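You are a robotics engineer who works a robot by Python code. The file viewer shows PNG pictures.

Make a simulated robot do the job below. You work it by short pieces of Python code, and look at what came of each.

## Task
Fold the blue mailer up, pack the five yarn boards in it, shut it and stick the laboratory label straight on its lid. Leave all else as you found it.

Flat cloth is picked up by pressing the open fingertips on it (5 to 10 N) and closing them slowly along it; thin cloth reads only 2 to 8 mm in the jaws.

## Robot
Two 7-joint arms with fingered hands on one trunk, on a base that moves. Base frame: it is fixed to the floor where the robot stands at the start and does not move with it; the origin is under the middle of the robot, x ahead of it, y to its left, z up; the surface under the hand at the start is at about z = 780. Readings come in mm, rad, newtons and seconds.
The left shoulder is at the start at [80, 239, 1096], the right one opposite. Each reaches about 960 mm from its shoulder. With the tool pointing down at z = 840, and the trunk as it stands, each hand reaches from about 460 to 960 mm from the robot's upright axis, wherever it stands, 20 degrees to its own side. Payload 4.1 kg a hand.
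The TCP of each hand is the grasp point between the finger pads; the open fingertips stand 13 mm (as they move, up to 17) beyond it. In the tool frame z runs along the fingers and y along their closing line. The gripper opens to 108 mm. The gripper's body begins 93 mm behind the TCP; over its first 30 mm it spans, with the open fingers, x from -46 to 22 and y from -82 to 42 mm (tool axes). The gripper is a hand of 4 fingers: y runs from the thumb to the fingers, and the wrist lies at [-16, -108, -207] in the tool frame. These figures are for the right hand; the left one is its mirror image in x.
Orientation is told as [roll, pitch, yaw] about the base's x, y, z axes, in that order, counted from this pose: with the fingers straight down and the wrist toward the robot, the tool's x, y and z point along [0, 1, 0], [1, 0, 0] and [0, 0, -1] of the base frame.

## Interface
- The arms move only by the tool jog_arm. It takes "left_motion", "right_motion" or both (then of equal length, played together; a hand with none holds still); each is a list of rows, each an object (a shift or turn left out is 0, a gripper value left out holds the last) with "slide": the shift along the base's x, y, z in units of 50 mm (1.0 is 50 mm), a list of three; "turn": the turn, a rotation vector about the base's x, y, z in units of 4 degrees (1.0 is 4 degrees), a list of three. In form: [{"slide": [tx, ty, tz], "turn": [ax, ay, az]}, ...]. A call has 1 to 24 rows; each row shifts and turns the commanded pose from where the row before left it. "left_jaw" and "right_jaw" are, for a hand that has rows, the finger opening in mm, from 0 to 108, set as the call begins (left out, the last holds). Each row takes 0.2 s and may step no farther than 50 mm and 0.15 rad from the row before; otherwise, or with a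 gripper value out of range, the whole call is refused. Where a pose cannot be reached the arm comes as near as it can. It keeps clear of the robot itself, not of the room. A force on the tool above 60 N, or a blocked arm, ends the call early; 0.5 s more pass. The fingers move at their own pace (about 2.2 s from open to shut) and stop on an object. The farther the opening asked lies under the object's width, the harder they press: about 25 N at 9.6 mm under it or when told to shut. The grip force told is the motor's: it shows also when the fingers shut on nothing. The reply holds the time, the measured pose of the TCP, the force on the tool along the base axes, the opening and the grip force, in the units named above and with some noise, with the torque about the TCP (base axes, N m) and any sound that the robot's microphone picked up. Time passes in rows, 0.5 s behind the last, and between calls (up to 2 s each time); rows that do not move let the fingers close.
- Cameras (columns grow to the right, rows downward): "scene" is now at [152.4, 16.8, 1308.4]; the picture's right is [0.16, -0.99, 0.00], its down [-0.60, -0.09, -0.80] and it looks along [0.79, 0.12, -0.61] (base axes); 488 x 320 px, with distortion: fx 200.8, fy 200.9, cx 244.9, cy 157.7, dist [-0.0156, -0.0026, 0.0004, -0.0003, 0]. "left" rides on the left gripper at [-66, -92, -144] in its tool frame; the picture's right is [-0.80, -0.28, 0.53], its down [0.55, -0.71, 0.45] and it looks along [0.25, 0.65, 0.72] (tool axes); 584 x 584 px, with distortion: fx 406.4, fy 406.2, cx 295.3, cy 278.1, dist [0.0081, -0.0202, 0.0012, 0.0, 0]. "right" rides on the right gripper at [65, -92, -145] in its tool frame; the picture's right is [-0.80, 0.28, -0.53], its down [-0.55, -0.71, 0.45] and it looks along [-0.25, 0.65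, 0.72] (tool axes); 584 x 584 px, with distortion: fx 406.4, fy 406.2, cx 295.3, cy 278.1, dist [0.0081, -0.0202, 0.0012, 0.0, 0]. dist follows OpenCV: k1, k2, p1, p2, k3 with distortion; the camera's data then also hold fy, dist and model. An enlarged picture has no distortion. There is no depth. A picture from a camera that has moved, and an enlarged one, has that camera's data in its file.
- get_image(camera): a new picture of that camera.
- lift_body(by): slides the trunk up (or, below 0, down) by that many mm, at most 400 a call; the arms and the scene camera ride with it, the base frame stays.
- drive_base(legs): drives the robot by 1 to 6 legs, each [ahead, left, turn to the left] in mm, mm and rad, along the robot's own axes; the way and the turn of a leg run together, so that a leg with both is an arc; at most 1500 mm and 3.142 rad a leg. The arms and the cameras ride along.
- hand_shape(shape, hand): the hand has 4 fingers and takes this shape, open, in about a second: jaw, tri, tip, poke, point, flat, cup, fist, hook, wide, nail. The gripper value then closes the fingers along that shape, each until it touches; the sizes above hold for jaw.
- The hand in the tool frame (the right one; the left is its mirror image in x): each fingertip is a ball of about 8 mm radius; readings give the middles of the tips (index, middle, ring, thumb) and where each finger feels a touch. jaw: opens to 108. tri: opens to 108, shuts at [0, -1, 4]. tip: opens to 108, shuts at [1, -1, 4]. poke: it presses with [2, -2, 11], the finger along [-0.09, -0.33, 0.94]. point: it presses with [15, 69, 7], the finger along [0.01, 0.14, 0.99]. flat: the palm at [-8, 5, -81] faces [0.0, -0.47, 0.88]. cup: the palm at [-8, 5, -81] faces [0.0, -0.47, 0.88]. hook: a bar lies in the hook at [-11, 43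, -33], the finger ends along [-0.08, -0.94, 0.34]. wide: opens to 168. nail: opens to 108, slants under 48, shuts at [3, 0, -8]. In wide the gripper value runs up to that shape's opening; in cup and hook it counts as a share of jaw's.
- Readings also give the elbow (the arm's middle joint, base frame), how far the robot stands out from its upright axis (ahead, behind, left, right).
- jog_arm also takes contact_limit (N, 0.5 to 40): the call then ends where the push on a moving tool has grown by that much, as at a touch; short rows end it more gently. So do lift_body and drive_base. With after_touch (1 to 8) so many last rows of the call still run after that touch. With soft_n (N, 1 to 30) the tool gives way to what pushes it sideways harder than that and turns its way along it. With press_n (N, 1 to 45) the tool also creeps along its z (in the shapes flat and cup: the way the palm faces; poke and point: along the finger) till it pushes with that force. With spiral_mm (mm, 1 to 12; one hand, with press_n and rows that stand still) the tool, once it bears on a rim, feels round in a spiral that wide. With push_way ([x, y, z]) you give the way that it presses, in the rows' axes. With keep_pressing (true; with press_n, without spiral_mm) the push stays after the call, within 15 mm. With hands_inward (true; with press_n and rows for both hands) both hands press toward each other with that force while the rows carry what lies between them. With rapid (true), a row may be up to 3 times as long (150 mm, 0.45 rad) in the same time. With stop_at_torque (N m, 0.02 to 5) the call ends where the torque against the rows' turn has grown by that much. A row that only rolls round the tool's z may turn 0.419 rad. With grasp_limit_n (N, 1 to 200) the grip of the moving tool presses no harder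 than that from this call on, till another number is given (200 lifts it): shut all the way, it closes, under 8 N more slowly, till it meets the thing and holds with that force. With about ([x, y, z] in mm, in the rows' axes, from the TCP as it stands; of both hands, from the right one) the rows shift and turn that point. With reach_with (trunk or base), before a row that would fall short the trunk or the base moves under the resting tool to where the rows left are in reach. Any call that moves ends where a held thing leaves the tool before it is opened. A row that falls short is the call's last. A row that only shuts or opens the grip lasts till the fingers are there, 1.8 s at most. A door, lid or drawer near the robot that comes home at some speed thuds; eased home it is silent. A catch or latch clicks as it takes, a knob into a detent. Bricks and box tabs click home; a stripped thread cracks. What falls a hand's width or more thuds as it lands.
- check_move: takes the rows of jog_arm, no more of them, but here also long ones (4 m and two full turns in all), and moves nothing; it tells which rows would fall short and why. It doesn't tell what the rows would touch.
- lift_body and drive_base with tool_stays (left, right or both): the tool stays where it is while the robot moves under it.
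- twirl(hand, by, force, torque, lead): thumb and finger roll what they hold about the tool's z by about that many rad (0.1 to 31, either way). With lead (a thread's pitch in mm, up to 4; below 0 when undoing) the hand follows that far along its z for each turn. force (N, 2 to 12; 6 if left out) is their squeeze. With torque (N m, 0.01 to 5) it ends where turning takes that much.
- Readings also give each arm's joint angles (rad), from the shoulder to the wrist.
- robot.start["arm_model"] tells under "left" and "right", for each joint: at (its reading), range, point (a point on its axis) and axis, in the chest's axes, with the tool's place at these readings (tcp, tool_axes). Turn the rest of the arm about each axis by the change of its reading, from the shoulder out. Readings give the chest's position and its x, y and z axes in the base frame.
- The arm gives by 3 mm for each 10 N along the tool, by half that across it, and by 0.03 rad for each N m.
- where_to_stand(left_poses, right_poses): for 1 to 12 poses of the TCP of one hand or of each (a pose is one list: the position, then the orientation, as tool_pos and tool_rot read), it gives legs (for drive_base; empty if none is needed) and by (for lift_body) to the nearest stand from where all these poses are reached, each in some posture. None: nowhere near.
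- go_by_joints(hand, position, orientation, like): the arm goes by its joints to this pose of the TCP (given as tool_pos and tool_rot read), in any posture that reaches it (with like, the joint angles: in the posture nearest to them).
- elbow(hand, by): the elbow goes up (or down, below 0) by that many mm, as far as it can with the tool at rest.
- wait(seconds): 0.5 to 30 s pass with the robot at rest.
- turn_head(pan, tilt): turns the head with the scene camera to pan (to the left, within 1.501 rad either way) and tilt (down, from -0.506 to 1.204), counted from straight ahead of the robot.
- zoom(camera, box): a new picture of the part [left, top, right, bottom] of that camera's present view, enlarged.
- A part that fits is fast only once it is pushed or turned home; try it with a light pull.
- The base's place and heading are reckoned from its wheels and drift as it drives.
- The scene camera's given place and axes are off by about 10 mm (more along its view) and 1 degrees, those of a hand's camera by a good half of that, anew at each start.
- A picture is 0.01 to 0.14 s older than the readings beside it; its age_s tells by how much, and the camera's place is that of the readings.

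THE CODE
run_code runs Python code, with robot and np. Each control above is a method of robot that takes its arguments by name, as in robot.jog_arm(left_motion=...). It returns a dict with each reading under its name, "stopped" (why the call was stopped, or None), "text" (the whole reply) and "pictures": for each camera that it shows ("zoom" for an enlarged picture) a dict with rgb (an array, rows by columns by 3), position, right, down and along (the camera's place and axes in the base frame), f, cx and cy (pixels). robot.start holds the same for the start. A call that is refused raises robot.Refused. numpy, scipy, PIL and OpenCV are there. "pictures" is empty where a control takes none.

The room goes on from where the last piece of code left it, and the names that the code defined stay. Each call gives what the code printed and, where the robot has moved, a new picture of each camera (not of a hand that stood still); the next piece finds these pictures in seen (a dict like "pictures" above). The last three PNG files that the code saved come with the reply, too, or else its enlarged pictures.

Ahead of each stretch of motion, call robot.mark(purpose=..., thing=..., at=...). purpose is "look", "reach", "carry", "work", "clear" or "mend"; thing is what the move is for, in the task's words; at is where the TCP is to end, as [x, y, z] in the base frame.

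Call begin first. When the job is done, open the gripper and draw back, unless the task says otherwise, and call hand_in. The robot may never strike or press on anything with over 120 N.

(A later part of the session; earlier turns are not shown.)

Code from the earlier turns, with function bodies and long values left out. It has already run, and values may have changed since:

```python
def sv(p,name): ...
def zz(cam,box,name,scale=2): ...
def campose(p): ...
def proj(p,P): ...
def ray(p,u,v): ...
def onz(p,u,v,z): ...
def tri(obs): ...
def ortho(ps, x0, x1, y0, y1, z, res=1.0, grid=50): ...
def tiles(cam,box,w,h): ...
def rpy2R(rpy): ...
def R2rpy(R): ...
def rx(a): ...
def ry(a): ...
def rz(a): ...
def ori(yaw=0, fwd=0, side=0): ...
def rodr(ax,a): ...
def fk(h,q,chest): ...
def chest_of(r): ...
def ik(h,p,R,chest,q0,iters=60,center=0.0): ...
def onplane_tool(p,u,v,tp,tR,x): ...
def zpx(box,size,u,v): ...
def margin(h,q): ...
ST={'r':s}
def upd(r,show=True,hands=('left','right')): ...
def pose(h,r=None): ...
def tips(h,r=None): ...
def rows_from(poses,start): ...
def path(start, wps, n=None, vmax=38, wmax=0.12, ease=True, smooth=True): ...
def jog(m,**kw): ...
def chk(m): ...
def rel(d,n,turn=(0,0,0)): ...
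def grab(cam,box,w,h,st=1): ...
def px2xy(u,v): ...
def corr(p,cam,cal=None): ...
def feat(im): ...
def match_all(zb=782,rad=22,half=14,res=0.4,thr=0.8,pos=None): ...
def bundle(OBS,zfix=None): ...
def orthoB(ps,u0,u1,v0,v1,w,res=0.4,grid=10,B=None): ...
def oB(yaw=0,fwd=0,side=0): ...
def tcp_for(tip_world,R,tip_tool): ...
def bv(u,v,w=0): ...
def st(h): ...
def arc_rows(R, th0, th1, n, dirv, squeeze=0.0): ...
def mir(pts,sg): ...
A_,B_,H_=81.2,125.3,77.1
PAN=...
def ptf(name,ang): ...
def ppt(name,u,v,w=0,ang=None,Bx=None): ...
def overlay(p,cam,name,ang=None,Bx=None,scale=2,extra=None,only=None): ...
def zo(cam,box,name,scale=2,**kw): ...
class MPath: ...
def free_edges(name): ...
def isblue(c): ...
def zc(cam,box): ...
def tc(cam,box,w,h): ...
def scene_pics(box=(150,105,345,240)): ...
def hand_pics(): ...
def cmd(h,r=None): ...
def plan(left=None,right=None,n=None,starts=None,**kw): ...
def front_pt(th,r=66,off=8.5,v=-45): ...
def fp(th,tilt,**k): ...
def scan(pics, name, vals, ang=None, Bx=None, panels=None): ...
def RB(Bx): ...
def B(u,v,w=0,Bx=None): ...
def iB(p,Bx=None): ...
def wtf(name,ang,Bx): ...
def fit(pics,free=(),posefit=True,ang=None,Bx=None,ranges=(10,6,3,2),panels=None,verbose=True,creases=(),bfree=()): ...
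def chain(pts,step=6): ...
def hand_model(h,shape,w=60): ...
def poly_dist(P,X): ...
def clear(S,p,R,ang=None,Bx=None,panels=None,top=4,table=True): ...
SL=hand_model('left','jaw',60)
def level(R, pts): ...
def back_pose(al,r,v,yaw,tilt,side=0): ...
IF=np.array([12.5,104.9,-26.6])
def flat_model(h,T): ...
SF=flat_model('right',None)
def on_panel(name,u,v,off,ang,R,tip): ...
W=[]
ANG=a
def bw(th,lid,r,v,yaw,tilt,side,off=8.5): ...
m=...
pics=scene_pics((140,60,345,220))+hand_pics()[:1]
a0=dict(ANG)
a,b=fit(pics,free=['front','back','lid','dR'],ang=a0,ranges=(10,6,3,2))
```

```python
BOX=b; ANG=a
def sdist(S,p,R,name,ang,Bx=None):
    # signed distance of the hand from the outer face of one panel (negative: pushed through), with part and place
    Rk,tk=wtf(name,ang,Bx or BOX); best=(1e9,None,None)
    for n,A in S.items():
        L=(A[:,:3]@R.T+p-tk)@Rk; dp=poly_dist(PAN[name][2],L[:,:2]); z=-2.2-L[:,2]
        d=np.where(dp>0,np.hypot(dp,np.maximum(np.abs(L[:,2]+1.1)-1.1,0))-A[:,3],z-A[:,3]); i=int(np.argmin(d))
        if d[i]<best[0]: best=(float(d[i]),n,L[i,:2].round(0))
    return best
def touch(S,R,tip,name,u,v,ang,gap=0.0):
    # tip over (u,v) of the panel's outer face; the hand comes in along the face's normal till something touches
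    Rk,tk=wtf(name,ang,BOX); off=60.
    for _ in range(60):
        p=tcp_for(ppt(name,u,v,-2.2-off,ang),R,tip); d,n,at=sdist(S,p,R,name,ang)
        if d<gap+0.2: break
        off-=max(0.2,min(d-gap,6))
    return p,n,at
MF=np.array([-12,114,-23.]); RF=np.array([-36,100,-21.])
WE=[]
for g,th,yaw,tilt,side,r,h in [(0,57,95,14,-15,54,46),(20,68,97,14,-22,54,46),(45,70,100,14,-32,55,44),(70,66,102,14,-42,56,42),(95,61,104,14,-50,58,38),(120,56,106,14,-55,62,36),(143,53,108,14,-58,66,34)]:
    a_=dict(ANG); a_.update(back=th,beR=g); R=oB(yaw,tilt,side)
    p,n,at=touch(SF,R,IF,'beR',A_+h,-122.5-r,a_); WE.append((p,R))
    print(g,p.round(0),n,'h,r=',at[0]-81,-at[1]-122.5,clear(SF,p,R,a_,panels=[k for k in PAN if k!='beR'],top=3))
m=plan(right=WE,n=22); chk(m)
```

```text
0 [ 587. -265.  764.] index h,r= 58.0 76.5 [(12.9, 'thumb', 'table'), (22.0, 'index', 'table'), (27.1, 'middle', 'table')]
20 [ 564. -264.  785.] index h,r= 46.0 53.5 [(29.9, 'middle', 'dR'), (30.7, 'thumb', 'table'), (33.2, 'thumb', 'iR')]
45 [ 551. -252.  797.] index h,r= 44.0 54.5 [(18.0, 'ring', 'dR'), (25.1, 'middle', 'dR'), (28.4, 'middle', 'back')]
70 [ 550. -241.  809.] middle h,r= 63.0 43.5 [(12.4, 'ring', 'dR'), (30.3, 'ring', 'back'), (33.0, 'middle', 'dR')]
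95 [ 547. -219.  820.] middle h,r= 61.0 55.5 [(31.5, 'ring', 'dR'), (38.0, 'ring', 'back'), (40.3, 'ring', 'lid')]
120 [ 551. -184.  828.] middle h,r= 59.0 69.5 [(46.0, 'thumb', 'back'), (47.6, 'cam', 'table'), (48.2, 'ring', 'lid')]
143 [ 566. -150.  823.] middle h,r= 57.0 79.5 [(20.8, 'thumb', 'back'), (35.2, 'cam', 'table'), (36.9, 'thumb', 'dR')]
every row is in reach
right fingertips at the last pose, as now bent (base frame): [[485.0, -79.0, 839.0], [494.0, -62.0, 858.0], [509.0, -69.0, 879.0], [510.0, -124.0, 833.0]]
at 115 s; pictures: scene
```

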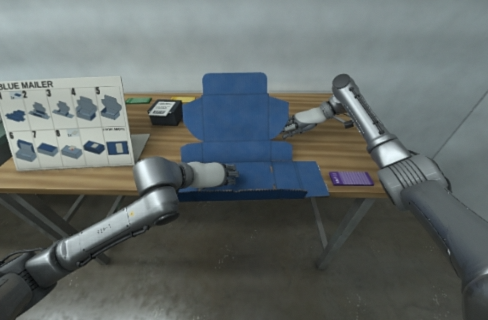

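```python
WE=[]
for g,th,yaw,tilt,side,tip,r,h in [(0,57,95,14,-15,IF,52,42),(20,68,97,14,-22,IF,54,42),(45,70,99,14,-32,IF,57,36),(70,66,98,14,-42,MF,52,47),(95,61,94,14,-48,MF,56,44),(120,56,88,14,-50,MF,58,44),(143,53,82,14,-50,MF,58,44)]:
    a_=dict(ANG); a_.update(back=th,beR=g); R=oB(yaw,tilt,side)
    p,n,at=touch(SF,R,tip,'beR',A_+h,-122.5-r,a_); WE.append((p,R))
    print(g,p.round(0),n,'h,r=',at[0]-81,-at[1]-122.5,clear(SF,p,R,a_,panels=[k for k in PAN if k!='beR'],top=3))
pr,Rr=cmd('right')
pre=[(pr+[8,-38,-22],oB(95,14,-10))]
for p,R in path((pr,Rr),pre+WE[:1],n=6): print(clear(SF,p,R,top=2))
m=plan(right=pre+WE,n=22); chk(m)
```

```text
0 [ 586. -263.  760.] index h,r= 56.0 80.5 [(9.1, 'thumb', 'table'), (18.2, 'index', 'table'), (23.3, 'middle', 'table')]
20 [ 562. -264.  781.] index h,r= 42.0 54.5 [(27.0, 'thumb', 'table'), (29.3, 'thumb', 'iR'), (32.7, 'thumb', 'rR')]
45 [ 546. -255.  790.] index h,r= 36.0 56.5 [(24.5, 'ring', 'dR'), (27.9, 'thumb', 'iR'), (29.1, 'thumb', 'rR')]
70 [ 529. -247.  798.] middle h,r= 47.0 51.5 [(29.4, 'thumb', 'iR'), (29.4, 'thumb', 'rR'), (30.0, 'ring', 'dR')]
95 [ 520. -228.  805.] middle h,r= 44.0 55.5 [(32.4, 'thumb', 'sR'), (34.7, 'thumb', 'rR'), (34.7, 'thumb', 'table')]
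120 [ 517. -206.  807.] middle h,r= 44.0 57.5 [(33.3, 'thumb', 'sR'), (35.6, 'thumb', 'table'), (38.9, 'ring', 'back')]
143 [ 519. -188.  801.] middle h,r= 44.0 57.5 [(26.7, 'thumb', 'sR'), (28.8, 'ring', 'back'), (29.0, 'thumb', 'table')]
[(9.6, 'index', 'dR'), (18.4, 'index', 'beR')]
[(17.6, 'index', 'beR'), (19.4, 'index', 'dR')]
[(15.4, 'index', 'beR'), (29.5, 'thumb', 'beR')]
[(11.9, 'index', 'beR'), (24.0, 'thumb', 'table')]
[(3.5, 'index', 'beR'), (14.3, 'thumb', 'table')]
[(-0.2, 'index', 'beR'), (9.1, 'thumb', 'table')]
every row is in reach
right fingertips at the last pose, as now bent (base frame): [[481.0, -89.0, 824.0], [499.0, -78.0, 841.0], [512.0, -91.0, 860.0], [482.0, -140.0, 817.0]]
at 115 s; pictures: scene
```

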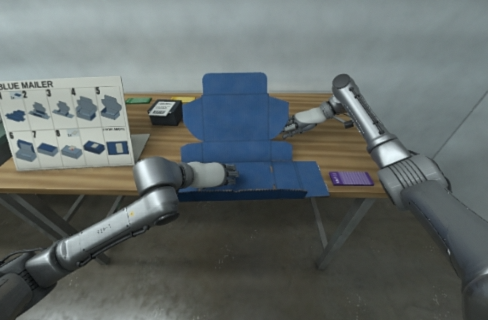

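```python
robot.mark(purpose='work',thing='blue mailer, right back ear',at=list(WE[-1][0]))
m=plan(right=pre+WE[:-1],n=18); m['right_motion']+=rel([0,0,0],2)
jog(m); st('right')
def look(free,guess=None,scans=(),box=(140,60,345,230),hands=('right',),ranges=(8,5,3,2),show=True,posefit=True,bfree=()):
    global pics
    pics=scene_pics(box)+[zc(h,[0,0,583,583]) for h in hands]
    a0=dict(ANG); a0.update(guess or {})
    for name,lo,hi,pn in scans: a0[name]=scan(pics,name,np.arange(lo,hi,1.5),ang=a0,panels=pn)
    a,b=fit(pics,free=free,ang=a0,ranges=ranges,posefit=posefit,bfree=bfree)
    if show:
        zo('scene',list(box),'z2.png',ang=a,Bx=b)
        for i,h in enumerate(hands): zo(h,[0,0,583,583],'z%d.png'%(3+i),scale=1.5,ang=a,Bx=b)
    return a,b
a,b=look(['back','beR'],dict(beR=120),[('back',40,80,['tuck','dL','dR','beL']),('beR',80,145,None)])
```

```text
t 119.5 stopped: None
  left pos [408.8, 54.5, 796.6] rpy [ 39.8  -6.1 -86.4] F [1.2, 2.3, 21.4] T [-0.11, -0.06, 0.0] w 60.1 g 0.0
  right pos [516.4, -205.8, 807.7] rpy [-51.1  -9.2 101.4] F [0.4, -0.6, 0.0] T [0.03, 0.02, 0.02] w 0.0 g 0.1
  > left_mean force: [1.33, 2.15, 22.09]
  > left_touch: [[-12.6, 40.6, 12.5], -, -, [-0.3, -42.4, 11.8]]
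  > right_mean force: [0.12, -0.54, 0.6]
  > right_touch: [-, [-15.0, 124.6, -22.7], -, -]
  > right joints allow a turn about the tool's z of: [1.222, -4.189]
   right tips(box) [[41.9, -112.4, 49.2], [46.2, -162.8, 42.2]] tool [[12.2, 103.5, -26.8], [13.8, 52.6, -30.6]]
fit c [422.6  -1.7] yaw 2.08 {} {'back': 53.5, 'beR': 119.3} inl lid:3/4 tuck:74/76 dL:32/62 dR:77/80 floor:62/78 back:6/7 beL:61/85 sL:17/32 beR:66/73 sR:34/42 iR:71/75 front:35/48 feL:14/17 iL:3/23 feR:21/39
at 120 s; pictures: scene, right, z2.png, z3.png
```

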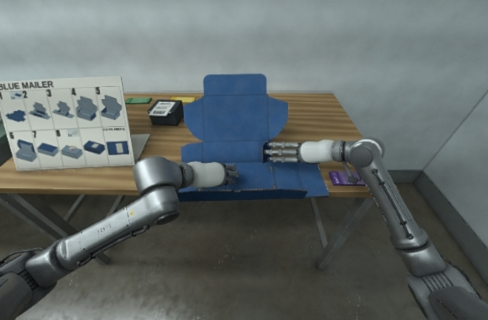

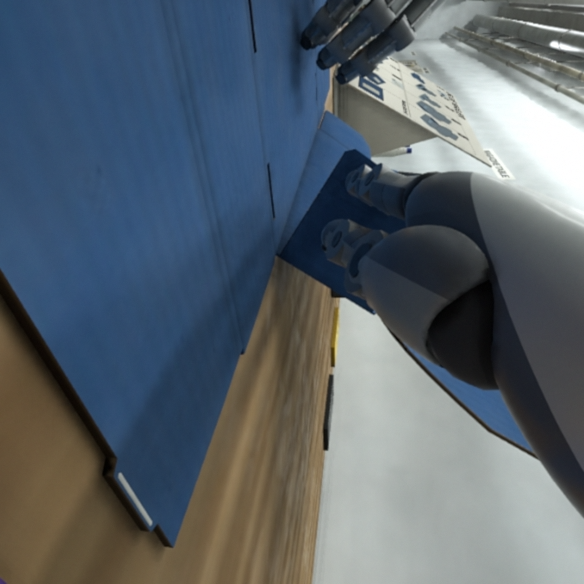

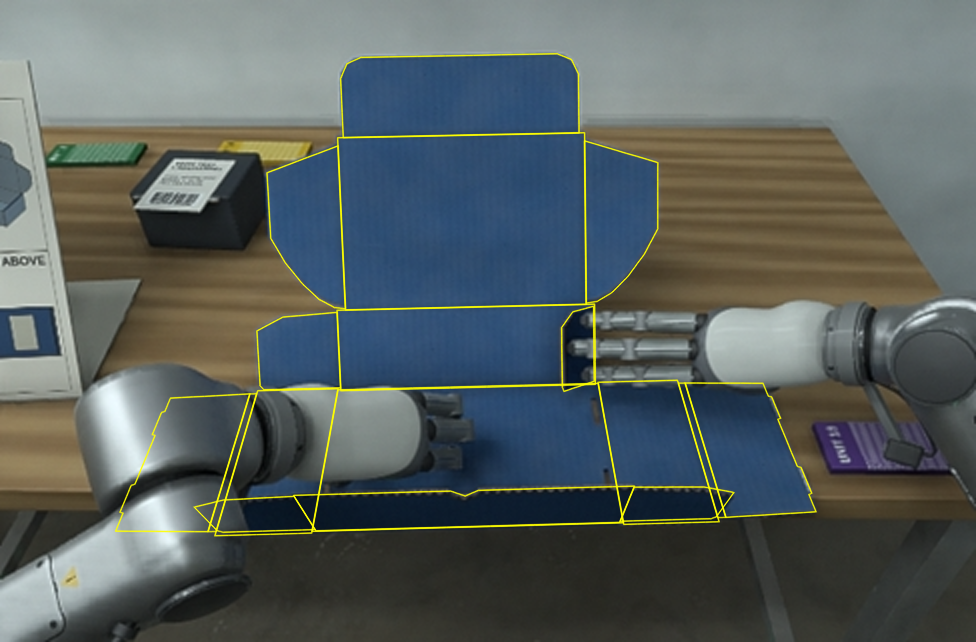

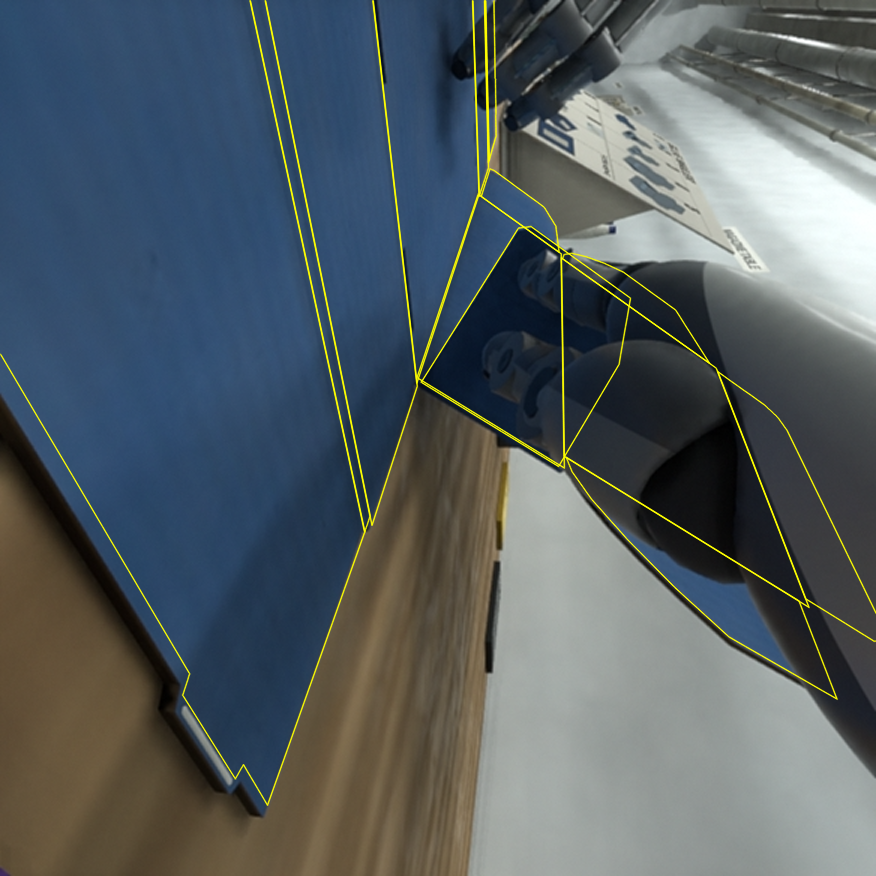

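```python
BOX=b; ANG=a
MF=np.array([-12.5,115.5,-24.])
def flat_model(h):
    S=hand_model(h,'flat'); sg=-1 if h=='left' else 1
    def ch_(p): 
        A=np.array(chain(p)); A[:,0]*=sg; return A
    S['index']=ch_([((9,32,-82),10),((10,72,-57),10),((11,91,-42),9),((12.5,104.4,-26.6),8)])
    S['middle']=ch_([((-10,35,-88),10),((-10,80,-56),10),((-11,101,-41),9),(tuple(MF),8.5)])
    return S
SF=flat_model('right')
def earpose(name,g,wall,th,yaw,tilt,side,tip,r,h,gap=0.0,S=None,verbose=False,extra=None):
    a_=dict(ANG); a_.update({wall:th,name:g}); a_.update(extra or {}); R=oB(yaw,tilt,side); sg=1 if name[-1]=='L' else -1; su=1 if wall=='back' else -1
    p,n,at=touch(S or SF,R,tip,name,su*(A_+h),sg*(122.5+r),a_,gap)
    if verbose: print(g,p.round(0),n,'h,r=',abs(at[0])-81,abs(at[1])-122.5,clear(S or SF,p,R,a_,panels=[k for k in PAN if k!=name],top=3))
    return p,R
m=plan(right=[earpose('beR',132,'back',51,85,14,-50,MF,58,44),earpose('beR',144,'back',48,82,14,-50,MF,58,44,verbose=True)],n=5); m['right_motion']+=rel([0,0,0],3)
jog(m); st('right')
a,b=look(['back','beR'],dict(beR=140),[('back',40,80,['tuck','dL','dR','beL']),('beR',120,160,None)],show=False)
```

```text
144 [ 525. -189.  800.] middle h,r= 44.0 58.5 [(25.6, 'thumb', 'sR'), (27.9, 'thumb', 'table'), (28.9, 'thumb', 'floor')]
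t 121.5 stopped: None
  left pos [408.8, 54.3, 796.5] rpy [ 39.8  -6.1 -86.5] F [0.8, 2.6, 21.4] T [-0.29, -0.06, -0.11] w 59.9 g 0.0
  right pos [524.7, -188.5, 799.6] rpy [-50.8  -8.7  94.7] F [-0.3, -1.7, 1.0] T [0.06, 0.0, 0.04] w 0.0 g 0.0
  > left_mean force: [1.29, 1.34, 21.5]
  > left_touch: [[-12.7, 38.5, 13.7], -, -, [0.0, -41.1, 12.0]]
  > right_mean force: [-0.38, -0.77, 0.28]
  > right_touch: [-, [-10.1, 117.2, -14.5], -, -]
  > right joints allow a turn about the tool's z of: [1.047, -4.189]
   right tips(box) [[62.3, -90.5, 40.4], [60.6, -141.2, 33.8]] tool [[12.2, 103.5, -26.8], [13.8, 52.6, -30.6]]
fit c [422.6  -1.7] yaw 2.08 {} {'back': 41.3, 'beR': 143.1} inl lid:4/5 tuck:72/91 dL:38/86 dR:76/103 floor:56/70 back:8/12 beL:46/90 sL:22/32 beR:53/62 sR:47/54 iR:66/66 front:36/48 feL:16/17 feR:28/39 iL:8/8
at 122 s; pictures: scene, right, 387_zoom.png, 388_zoom.png, 389_zoom.png
```

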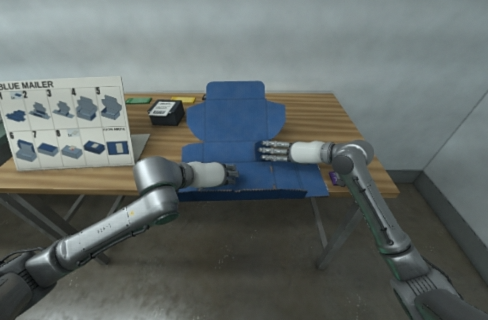

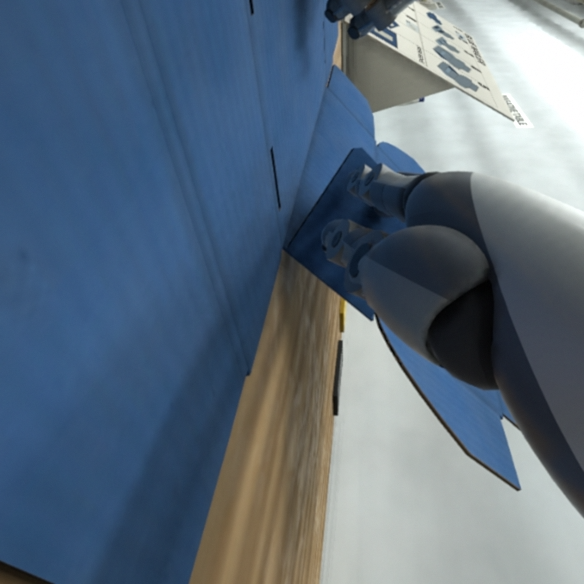

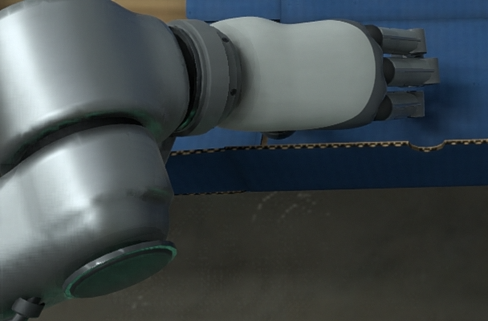

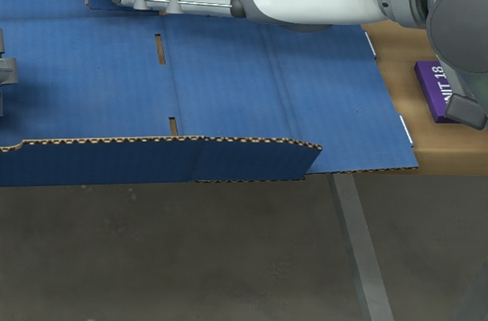

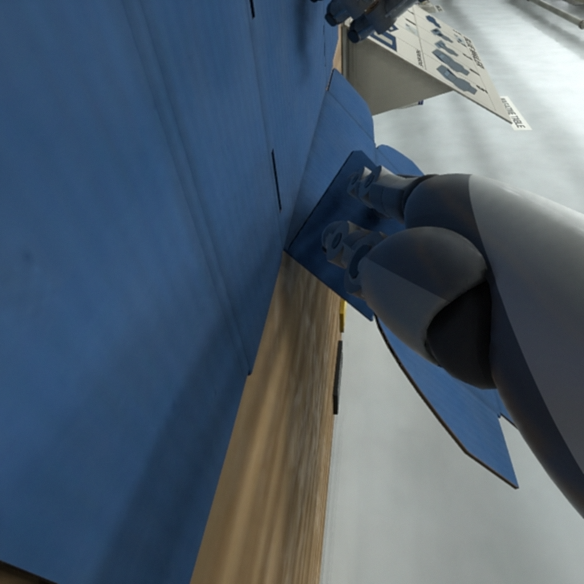

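```python
out=[earpose('beR',g,'back',th,yaw,14,side,MF,57,44,verbose=True) for g,th,yaw,side in [(120,52,86,-48),(92,56,90,-42),(62,57,92,-34)]]
ANG.update(back=56,beR=75)
RF=np.array([-36,100,-21.])
WF=[]
for g,th,yaw,tilt,side,tip,r,h in [(0,74,80,14,-10,RF,54,50),(20,84,78,14,-10,RF,55,48),(45,86,78,14,-10,RF,57,46),(70,80,80,14,-10,MF,50,42),(95,73,84,14,-10,MF,60,42),(120,67,88,14,-10,IF,50,38),(144,60,94,14,-10,IF,56,38)]:
    WF.append(earpose('feR',g,'front',th,yaw,tilt,side,tip,r,h,verbose=True))
Rv=oB(84,14,-15)
via=[(tcp_for(B(-20,-222,50),Rv,MF),Rv),(tcp_for(B(-128,-222,50),oB(80,14,-10),RF),oB(80,14,-10)),(WF[0][0]+bv(-10,-4,0),WF[0][1])]
for p,R in path(out[-1],via+WF[:1],n=12): print(clear(SF,p,R,top=2))
chk(plan(right=out+via,n=20)); 
```

```text
120 [ 518. -209.  806.] middle h,r= 44.0 56.5 [(33.3, 'thumb', 'sR'), (35.6, 'thumb', 'table'), (38.3, 'ring', 'back')]
92 [ 514. -235.  803.] middle h,r= 44.0 57.5 [(35.1, 'thumb', 'sR'), (36.5, 'thumb', 'rR'), (37.4, 'thumb', 'table')]
62 [ 521. -262.  794.] middle h,r= 44.0 57.5 [(30.5, 'thumb', 'iR'), (31.9, 'thumb', 'rR'), (32.8, 'thumb', 'table')]
0 [ 286. -269.  777.] ring h,r= 50.0 54.5 [(36.5, 'middle', 'front'), (41.7, 'ring', 'sR'), (47.0, 'ring', 'front')]
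20 [ 310. -267.  780.] ring h,r= 48.0 55.5 [(28.1, 'middle', 'front'), (40.3, 'ring', 'sR'), (43.6, 'middle', 'sR')]
45 [ 335. -258.  779.] ring h,r= 46.0 57.5 [(21.7, 'middle', 'front'), (27.5, 'index', 'front'), (36.1, 'thumb', 'sR')]
70 [ 364. -257.  778.] middle h,r= 42.0 49.5 [(26.5, 'thumb', 'rR'), (26.5, 'thumb', 'sR'), (26.7, 'thumb', 'iR')]
95 [ 381. -236.  787.] middle h,r= 42.0 59.5 [(28.3, 'index', 'front'), (29.6, 'ring', 'beR'), (35.4, 'thumb', 'sR')]
120 [ 396. -204.  787.] index h,r= 38.0 49.5 [(31.3, 'ring', 'beR'), (35.5, 'thumb', 'sR'), (37.8, 'thumb', 'table')]
144 [ 391. -179.  786.] index h,r= 38.0 55.5 [(31.0, 'thumb', 'front'), (31.1, 'index', 'front'), (34.8, 'thumb', 'sR')]
[(22.7, 'middle', 'beR'), (29.3, 'thumb', 'iR')]
[(27.4, 'thumb', 'iR'), (29.7, 'thumb', 'table')]
[(26.0, 'thumb', 'iR'), (28.3, 'thumb', 'table')]
[(25.6, 'thumb', 'iR'), (27.9, 'thumb', 'table')]
[(26.5, 'thumb', 'iR'), (28.8, 'thumb', 'table')]
[(22.4, 'index', 'feR'), (29.9, 'thumb', 'iR')]
[(8.8, 'middle', 'feR'), (27.7, 'index', 'feR')]
[(24.6, 'ring', 'feR'), (24.9, 'middle', 'feR')]
[(30.3, 'ring', 'feR'), (41.4, 'middle', 'feR')]
[(20.9, 'ring', 'feR'), (38.6, 'middle', 'feR')]
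[(10.2, 'ring', 'feR'), (29.1, 'middle', 'feR')]
[(-0.2, 'ring', 'feR'), (18.6, 'middle', 'feR')]
every row is in reach
right fingertips at the last pose, as now bent (base frame): [[268.0, -177.0, 823.0], [295.0, -169.0, 824.0], [315.0, -183.0, 832.0], [262.0, -227.0, 815.0]]
at 122 s; pictures: scene
```

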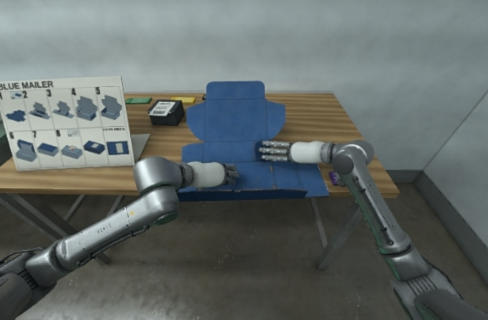

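```python
robot.mark(purpose='reach',thing='blue mailer, right front ear',at=list(WF[0][0]))
m=plan(right=out+via,n=16)
jog(m); st('right')
a,b=look(['front','back','beR'],dict(beR=75,back=56),[('back',40,80,['tuck','dL','dR','beL']),('beR',55,100,None)])
```

```text
t 125.2 stopped: None
  left pos [408.6, 54.4, 796.6] rpy [ 39.6  -5.7 -86.2] F [0.8, 1.7, 21.8] T [-0.01, -0.03, 0.13] w 61.2 g 0.1
  right pos [275.4, -273.1, 776.0] rpy [-10.2 -14.   84.7] F [0.6, 0.1, 0.0] T [-0.04, 0.0, -0.01] w 0.0 g 0.1
  > left_touch: [[-13.6, 39.8, 11.9], -, -, [0.7, -43.0, 13.3]]
  > right joints allow a turn about the tool's z of: [0.349, -2.793]
   right tips(box) [[-161.4, -169.9, 42.3], [-170.0, -219.5, 33.3]] tool [[12.2, 103.5, -26.8], [13.8, 52.6, -30.6]]
fit c [422.5  -1.7] yaw 2.13 {} {'front': 73.5, 'back': 41.3, 'beR': 73.0} inl lid:4/4 tuck:73/73 dL:55/62 dR:58/61 floor:40/45 back:8/8 beL:35/50 sL:13/27 beR:50/51 sR:50/52 iR:106/124 front:61/89 feL:33/54 feR:18/30 iL:9/12
at 125 s; pictures: scene, right, z2.png, z3.png
```

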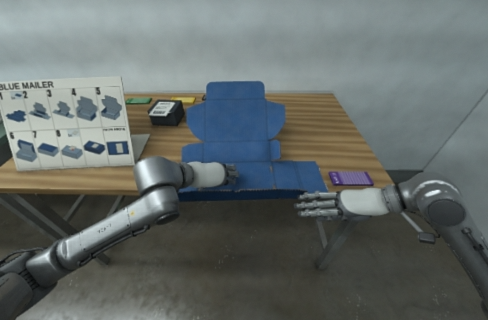

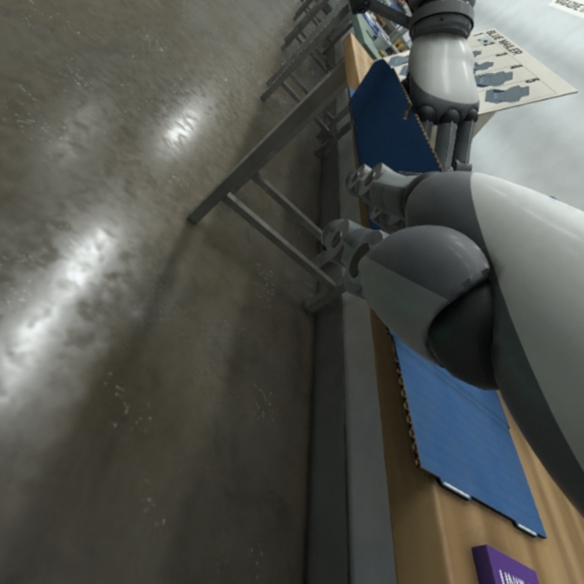

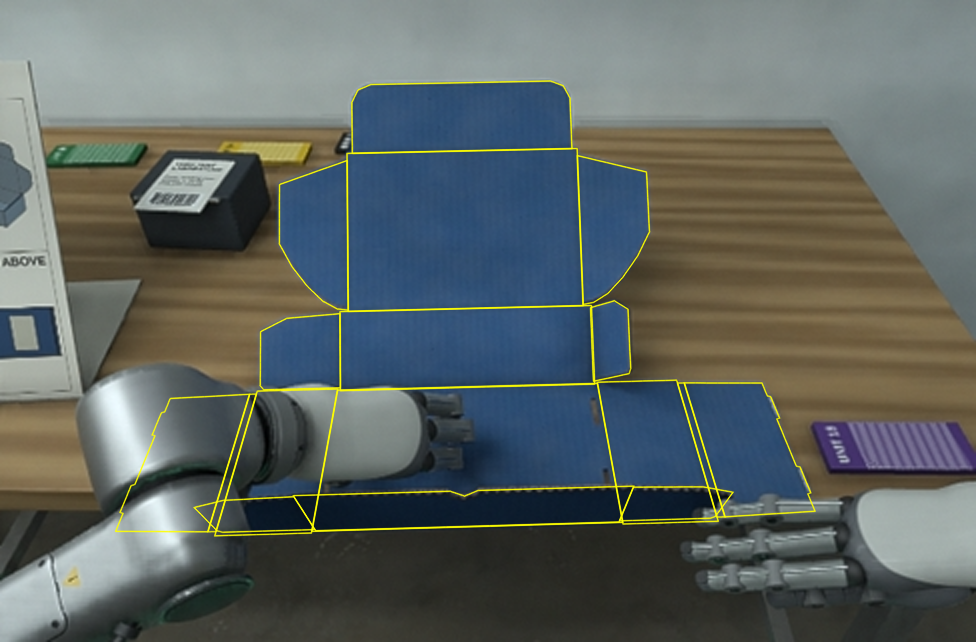

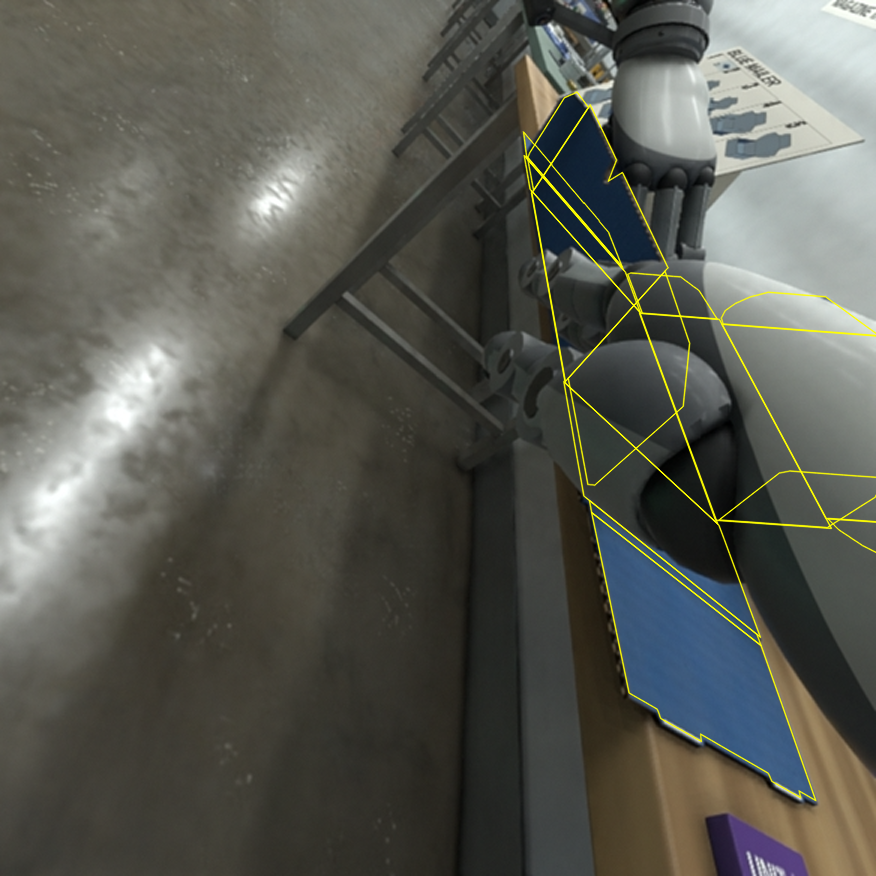

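```python
BOX=b; ANG=a
WF=[]
for g,th,yaw,tilt,side,tip,r,h in [(0,74,80,14,-10,RF,54,48),(20,82,78,14,-10,RF,55,46),(45,84,78,14,-10,RF,57,44),(70,82,80,14,-10,MF,50,40),(95,77,84,14,-10,MF,60,38),(120,72,88,14,-10,IF,52,34),(143,65,94,14,-10,IF,59,32)]:
    WF.append(earpose('feR',g,'front',th,yaw,tilt,side,tip,r,h,verbose=True))
robot.mark(purpose='work',thing='blue mailer, right front ear',at=list(WF[-1][0]))
m=plan(right=WF,n=18); m['right_motion']+=rel([0,0,0],2)
jog(m); st('right')
a,b=look(['front','feR'],dict(feR=140,front=65),[('front',50,85,['front','feL']),('feR',120,160,None)])
```

```text
0 [ 286. -269.  775.] ring h,r= 48.0 54.5 [(36.5, 'middle', 'front'), (39.7, 'ring', 'sR'), (47.0, 'ring', 'front')]
20 [ 309. -267.  778.] ring h,r= 46.0 55.5 [(28.1, 'middle', 'front'), (38.5, 'ring', 'sR'), (42.3, 'middle', 'sR')]
45 [ 334. -258.  778.] middle h,r= 49.0 29.5 [(21.7, 'middle', 'front'), (27.5, 'index', 'front'), (36.2, 'thumb', 'sR')]
70 [ 367. -257.  774.] middle h,r= 40.0 49.5 [(23.2, 'thumb', 'rR'), (23.2, 'thumb', 'sR'), (23.5, 'thumb', 'iR')]
95 [ 386. -235.  779.] middle h,r= 38.0 60.5 [(28.1, 'index', 'front'), (28.1, 'thumb', 'sR'), (31.3, 'thumb', 'table')]
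120 [ 403. -203.  781.] index h,r= 34.0 51.5 [(29.5, 'thumb', 'sR'), (31.8, 'thumb', 'table'), (32.4, 'ring', 'beR')]
143 [ 401. -177.  780.] index h,r= 32.0 58.5 [(28.9, 'thumb', 'sR'), (29.3, 'thumb', 'floor'), (31.2, 'thumb', 'table')]
t 129.7 stopped: None
  left pos [408.6, 54.1, 797.2] rpy [ 39.6  -6.1 -86.3] F [0.7, 2.5, 20.6] T [-0.39, -0.08, -0.19] w 60.7 g 0.1
  right pos [401.6, -178.3, 780.6] rpy [-10.3 -13.8  98.3] F [0.5, -1.1, -0.3] T [0.05, 0.01, -0.01] w 103.7 g 0.1
  > left_mean force: [-0.53, 1.51, 22.11]
  > left_touch: [[-13.0, 39.6, 13.1], -, -, [-0.2, -43.1, 11.8]]
  > right_mean force: [-0.09, -0.37, -0.13]
  > right_touch: [[16.8, 113.1, -26.6], -, -, -]
  > right joints allow a turn about the tool's z of: [2.443, -2.967]
   right tips(box) [[-54.9, -83.2, 47.9], [-51.2, -133.5, 37.7]] tool [[12.5, 104.0, -28.2], [13.8, 52.6, -30.6]]
fit c [422.4  -1.5] yaw 2.1 {} {'front': 66.3, 'feR': 144.1} inl lid:4/4 tuck:73/73 dL:56/62 dR:58/61 floor:33/63 back:9/9 beL:32/55 sL:6/13 feR:59/69 beR:51/61 sR:40/61 iR:40/53 front:48/58 feL:12/17 iL:0/1
at 130 s; pictures: scene, right, z2.png, z3.png
```

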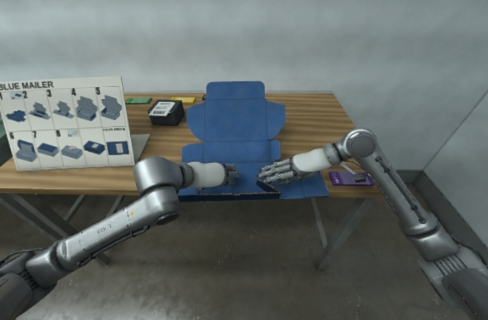

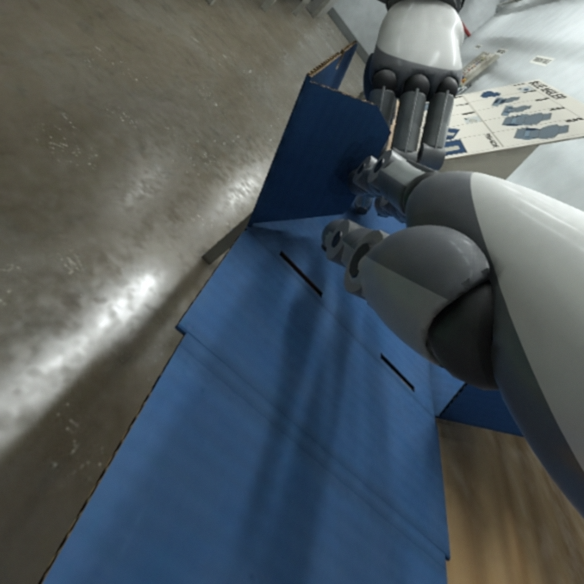

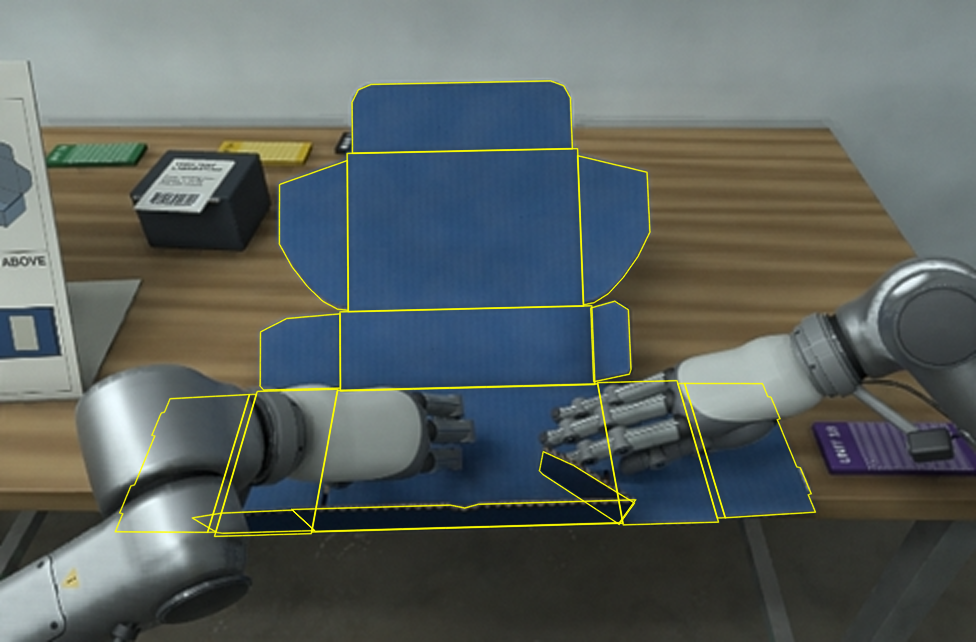

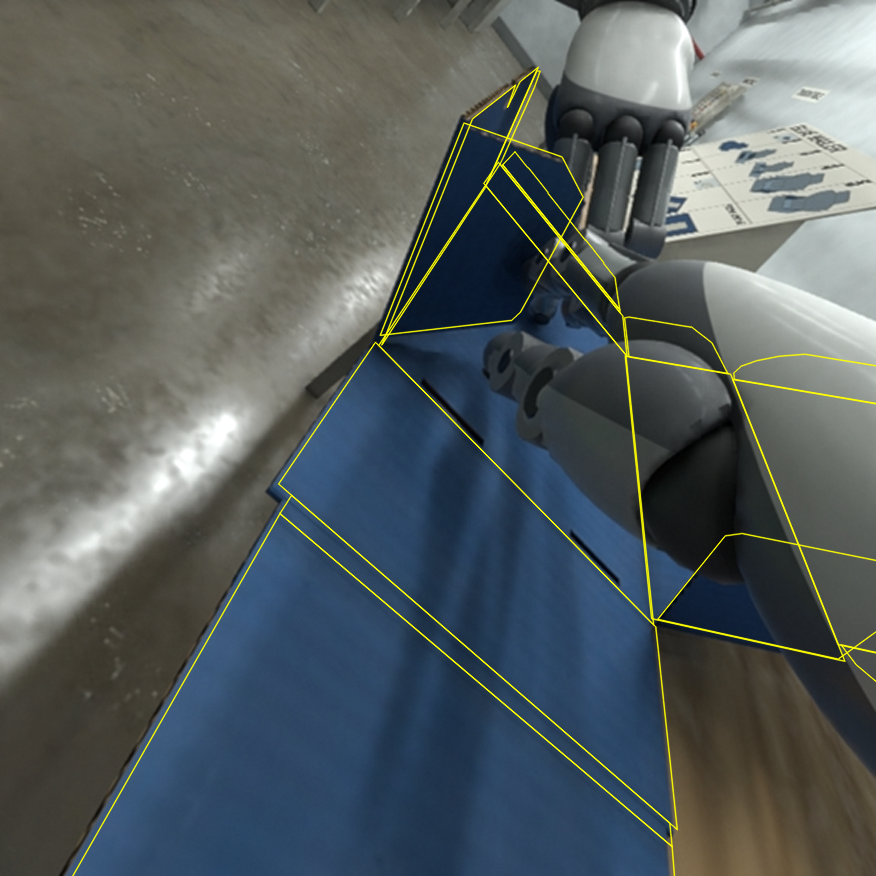

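```python
BOX=b; ANG=a
outF=[earpose('feR',g,'front',66,yaw,14,-10,tip,r,36) for g,yaw,tip,r in [(118,88,IF,54),(90,84,MF,60),(60,80,MF,54)]]
ANG.update(feR=74)
def hs(roll=0,pitch=8,yaw=0):
    # handshake: fingers point to the box's left; roll lifts the finger side, pitch dips the tips
    return rz(BOX['yaw']+yaw)@rx(-pitch)@ry(-roll)@np.array([[0,0,1],[1,0,0],[0,1,0]],float).T
print(hs(18))
SJ108=hand_model('right','jaw',108)
def ringpt(w): y=w/2+7.5; return np.array([-28,(39+0.24*y+21.2+0.6*y)/2,-28])
def thumbpt(w): y=w/2+7.5; return np.array([-1.5,-29-0.49*y,-26])
for th in (41,57,75,88):
    a_=dict(ANG); a_['back']=th; print(th,iB(ppt('beR',A_+72.5+10,-122.5-46,-1,a_)))
for th in (66,78,91):
    a_=dict(ANG); a_['front']=th; print(th,iB(ppt('feR',-A_-72.5-10,-122.5-44,-1,a_)))
ch=chest_of(ST['r']); q0=ST['r']['right_joint angles']; print(q0)
for p,R in [(tcp_for(B(118,-136,92),hs(0),ringpt(108)),hs(0)),(tcp_for(B(40,-136,82),hs(18),ringpt(62)),hs(18))]:
    q,ep,er,pts=ik('right',p,R,ch,q0,iters=80,center=0.1); print(p,q,ep,margin('right',q),pts[3].round(0),pts[5].round(0))
mid=(B(0,-230,105),oB(45,12,40))
chk(plan(right=outF+[mid,(tcp_for(B(128,-185,100),hs(0),ringpt(108)),hs(0))],n=24));
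```

```text
[[-0.31  0.95 -0.04]
 [ 0.12  0.08  0.99]
 [ 0.94  0.31 -0.14]]
41 [ 114.61 -135.97   86.32]
57 [  89.24 -135.97   92.15]
75 [  60.07 -135.97   90.07]
88 [  40.12 -135.97   82.98]
66 [ -76.12 -134.63   91.57]
78 [ -56.98 -134.63   88.49]
91 [ -37.47 -134.63   80.75]
[0.469, 0.609, -0.272, 1.991, 1.48, -1.461, -0.899]
[ 488.29 -103.49  898.13] [ 0.37  0.35 -0.17  1.96  1.15 -0.88  0.98] 0.0020799636295266706 0.5498169910495705 [  86. -393.  767.] [ 388. -315.  911.]
[ 413.69 -108.41  872.61] [ 0.16  0.32 -0.13  2.08  1.4  -0.78  0.47] 0.0037768778413640306 0.4296778809974455 [   8. -394.  738.] [ 324. -324.  853.]
every row is in reach
right fingertips at the last pose, as now bent (base frame): [[605.0, -173.0, 923.0], [616.0, -169.0, 898.0], [603.0, -174.0, 875.0], [554.0, -177.0, 924.0]]
at 130 s; pictures: scene
```

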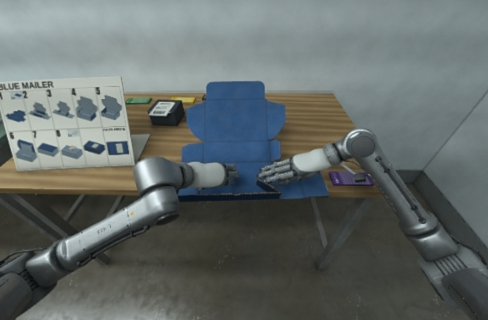

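```python
mid=(B(-5,-262,95),oB(55,14,30))
start=cmd('right')
print([clear(SF,p,R,dict(ANG,feR=74),top=1,panels=[k for k in PAN if k!='feR'])[0] for p,R in path(start,outF+[mid],n=12)])
Ra=hs(-2,8)
A0=(tcp_for(B(128,-175,92),Ra,ringpt(108)),Ra); A1=(tcp_for(B(124,-136,88),Ra,ringpt(108)),Ra)
print([clear(SJ108,p,R,top=1)[0] for p,R in path(mid,[A0,A1],n=12)],clear(SJ108,*mid,top=2))
robot.mark(purpose='reach',thing='blue mailer, right ears',at=list(A1[0]))
m=plan(right=outF+[mid],n=13); jog(m)
upd(robot.hand_shape(shape='jaw',hand='right'),show=False)
m=plan(right=[A0,A1]); print(len(m['right_motion'])); jog(m,right_jaw=108); st('right'); print(ST['r']['right_elbow'],ST['r']['right_joint angles'],ST['r']['right_fingertips'])
a,b=look(['front','feR','back','beR'],None,[('feR',55,100,None)])
```

```text
[(34.5, 'thumb', 'sR'), (35.5, 'thumb', 'sR'), (30.7, 'index', 'front'), (30.3, 'thumb', 'iR'), (33.2, 'thumb', 'iR'), (39.5, 'thumb', 'iR'), (47.0, 'ring', 'sR'), (43.4, 'middle', 'beR'), (41.2, 'middle', 'beR'), (43.3, 'middle', 'beR'), (47.8, 'middle', 'beR'), (55.9, 'middle', 'beR')]
[(70.5, 'index', 'beR'), (67.9, 'index', 'beR'), (66.9, 'index', 'beR'), (66.8, 'index', 'beR'), (64.7, 'ring', 'dR'), (52.9, 'ring', 'dR'), (41.1, 'ring', 'dR'), (30.1, 'ring', 'dR'), (21.3, 'ring', 'dR'), (17.2, 'ring', 'dR'), (13.0, 'ring', 'beR'), (8.8, 'ring', 'beR')] [(70.7, 'thumb', 'table'), (71.5, 'thumb', 'iR')]
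t 132.8 stopped: None
  left pos [408.7, 54.4, 797.1] rpy [ 39.6  -5.8 -86.2] F [0.9, 2.4, 21.4] T [-0.09, -0.06, 0.1] w 60.7 g 0.0
  right pos [427.3, -262.6, 877.3] rpy [ 31.  -12.1  50. ] F [-2.1, 0.2, -0.7] T [0.0, 0.0, -0.02] w 0.0 g 0.0
  > left_touch: [[-13.3, 40.2, 13.0], -, -, [0.0, -43.2, 13.2]]
  > right joints allow a turn about the tool's z of: [3.665, -2.618]
14
t 137.0 stopped: None
  left pos [409.0, 54.6, 796.9] rpy [ 39.7  -5.8 -86.3] F [-0.7, 0.4, 22.4] T [-0.02, -0.02, 0.1] w 60.2 g 0.0
  right pos [494.8, -101.9, 898.9] rpy [81.9  2.1  1.8] F [0.4, 0.3, 0.2] T [-0.03, 0.03, 0.0] w 105.7 g 0.1
  > left_touch: [[-12.4, 39.7, 12.3], -, -, [0.1, -42.9, 12.5]]
  > right joints allow a turn about the tool's z of: [2.967, -3.316]
   right tips(box) [[129.9, -98.0, 121.8], [7.4, -101.6, 111.2]] tool [[8.2, 61.0, 4.3], [-7.4, -61.0, 2.1]]
[92.3, -373.6, 762.6] [0.379, 0.298, -0.126, 1.958, 1.122, -0.955, 0.998] [[8.2, 61.0, 4.3], [-10.1, 61.9, 4.0], [-27.4, 62.2, 0.0], [-7.4, -61.0, 2.1]]
fit c [423.1  -1.8] yaw 2.03 {} {'front': 65.5, 'feR': 74.5, 'back': 41.3, 'beR': 72.1} inl lid:5/7 tuck:125/134 dL:75/107 dR:46/74 floor:69/88 back:9/12 beL:68/94 sL:17/32 feR:39/41 beR:59/63 sR:50/52 iR:85/85 front:33/48 feL:7/16 iL:33/33
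at 137 s; pictures: scene, right, z2.png, z3.png
```

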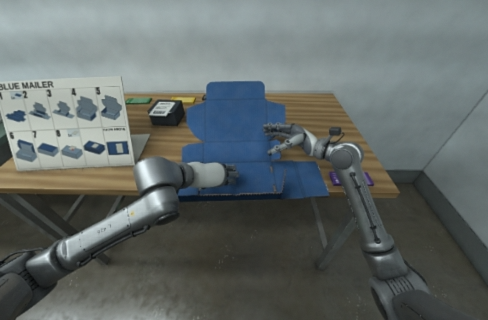

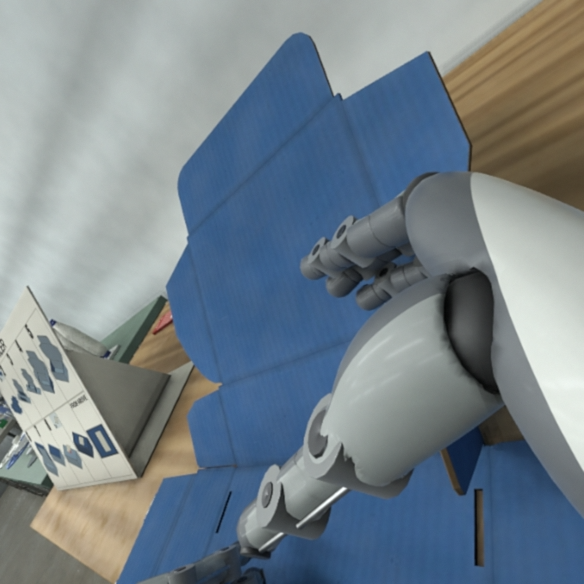

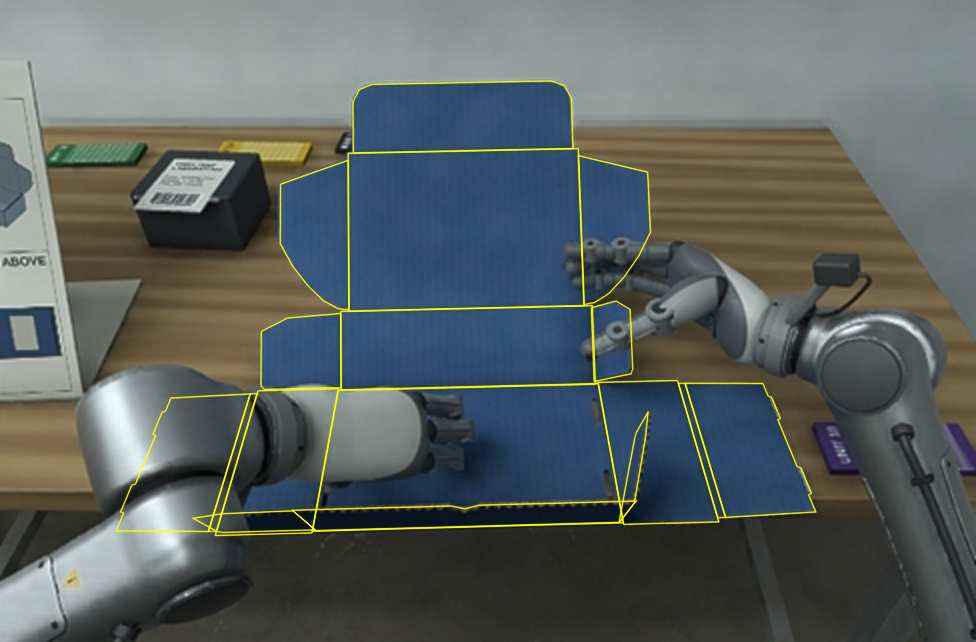

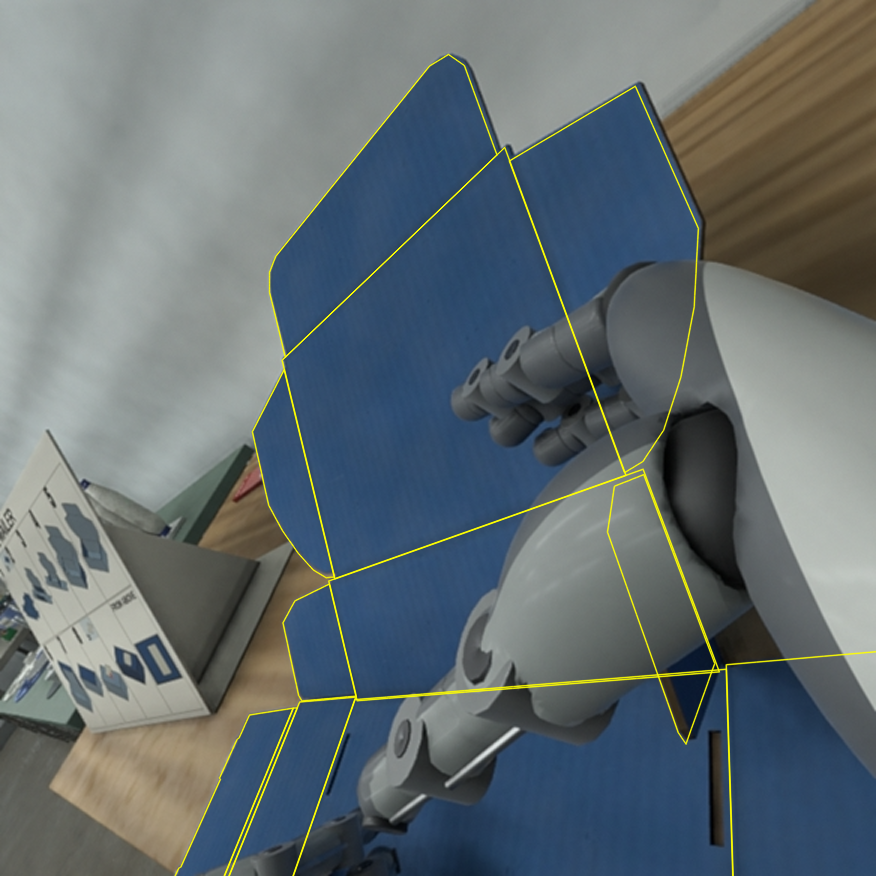

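```python
BOX=b; ANG=a
def ring_at(th,roll,w=108,r=46,off=10):
    a_=dict(ANG); a_['back']=th; R=hs(roll,8); return tcp_for(ppt('beR',A_+72.5+off,-122.5-r,-1,a_),R,ringpt(w)),R
Wp=[ring_at(th,rl) for th,rl in [(42,-2),(52,-1),(63,0),(74,2),(85,4)]]
robot.mark(purpose='work',thing='blue mailer, back wall',at=list(Wp[-1][0]))
m=plan(right=Wp,n=10); m['right_motion']+=rel([0,0,0],3)
jog(m); st('right')
a,b=look(['front','feR','back','beR','lid'],dict(back=85),[('back',60,95,['tuck','dL','dR','beL'])])
print(clear(SJ108,*pose('right'),a,b))
```

```text
t 139.7 stopped: None
  left pos [408.4, 54.2, 797.5] rpy [ 39.8  -6.2 -86.4] F [-0.3, 2.0, 22.0] T [-0.1, -0.07, 0.02] w 61.3 g 0.2
  right pos [412.5, -107.2, 885.0] rpy [81.8 -4.3  2.9] F [0.5, -0.2, 3.2] T [-0.09, -0.16, 0.0] w 105.5 g 0.1
  > left_mean force: [-0.09, 0.82, 21.87]
  > left_touch: [[-13.2, 39.7, 12.9], -, -, [0.1, -43.8, 13.5]]
  > right_mean force: [-0.26, 0.16, 2.32]
  > right_touch: [-, -, [-36.7, 62.5, -24.5], -]
  > right joints allow a turn about the tool's z of: [2.967, -3.665]
   right tips(box) [[45.9, -98.7, 114.7], [-74.6, -104.9, 90.5]] tool [[8.2, 61.0, 4.3], [-7.4, -61.0, 2.1]]
fit c [422.2  -2. ] yaw 2.18 {} {'front': 66.1, 'feR': 75.2, 'back': 82.7, 'beR': 73.7, 'lid': 0.6} inl lid:3/7 tuck:85/116 dL:74/105 dR:61/81 back:4/9 beL:52/81 floor:48/68 feR:35/37 beR:26/31 sR:32/32 front:46/56 feL:28/52 sL:24/27 iL:7/25 iR:22/23
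[(-2.7, 'ring', 'beR'), (7.2, 'thumb', 'feR'), (15.8, 'middle', 'beR'), (28.8, 'middle', 'dR')]
at 140 s; pictures: scene, right, z2.png, z3.png
```

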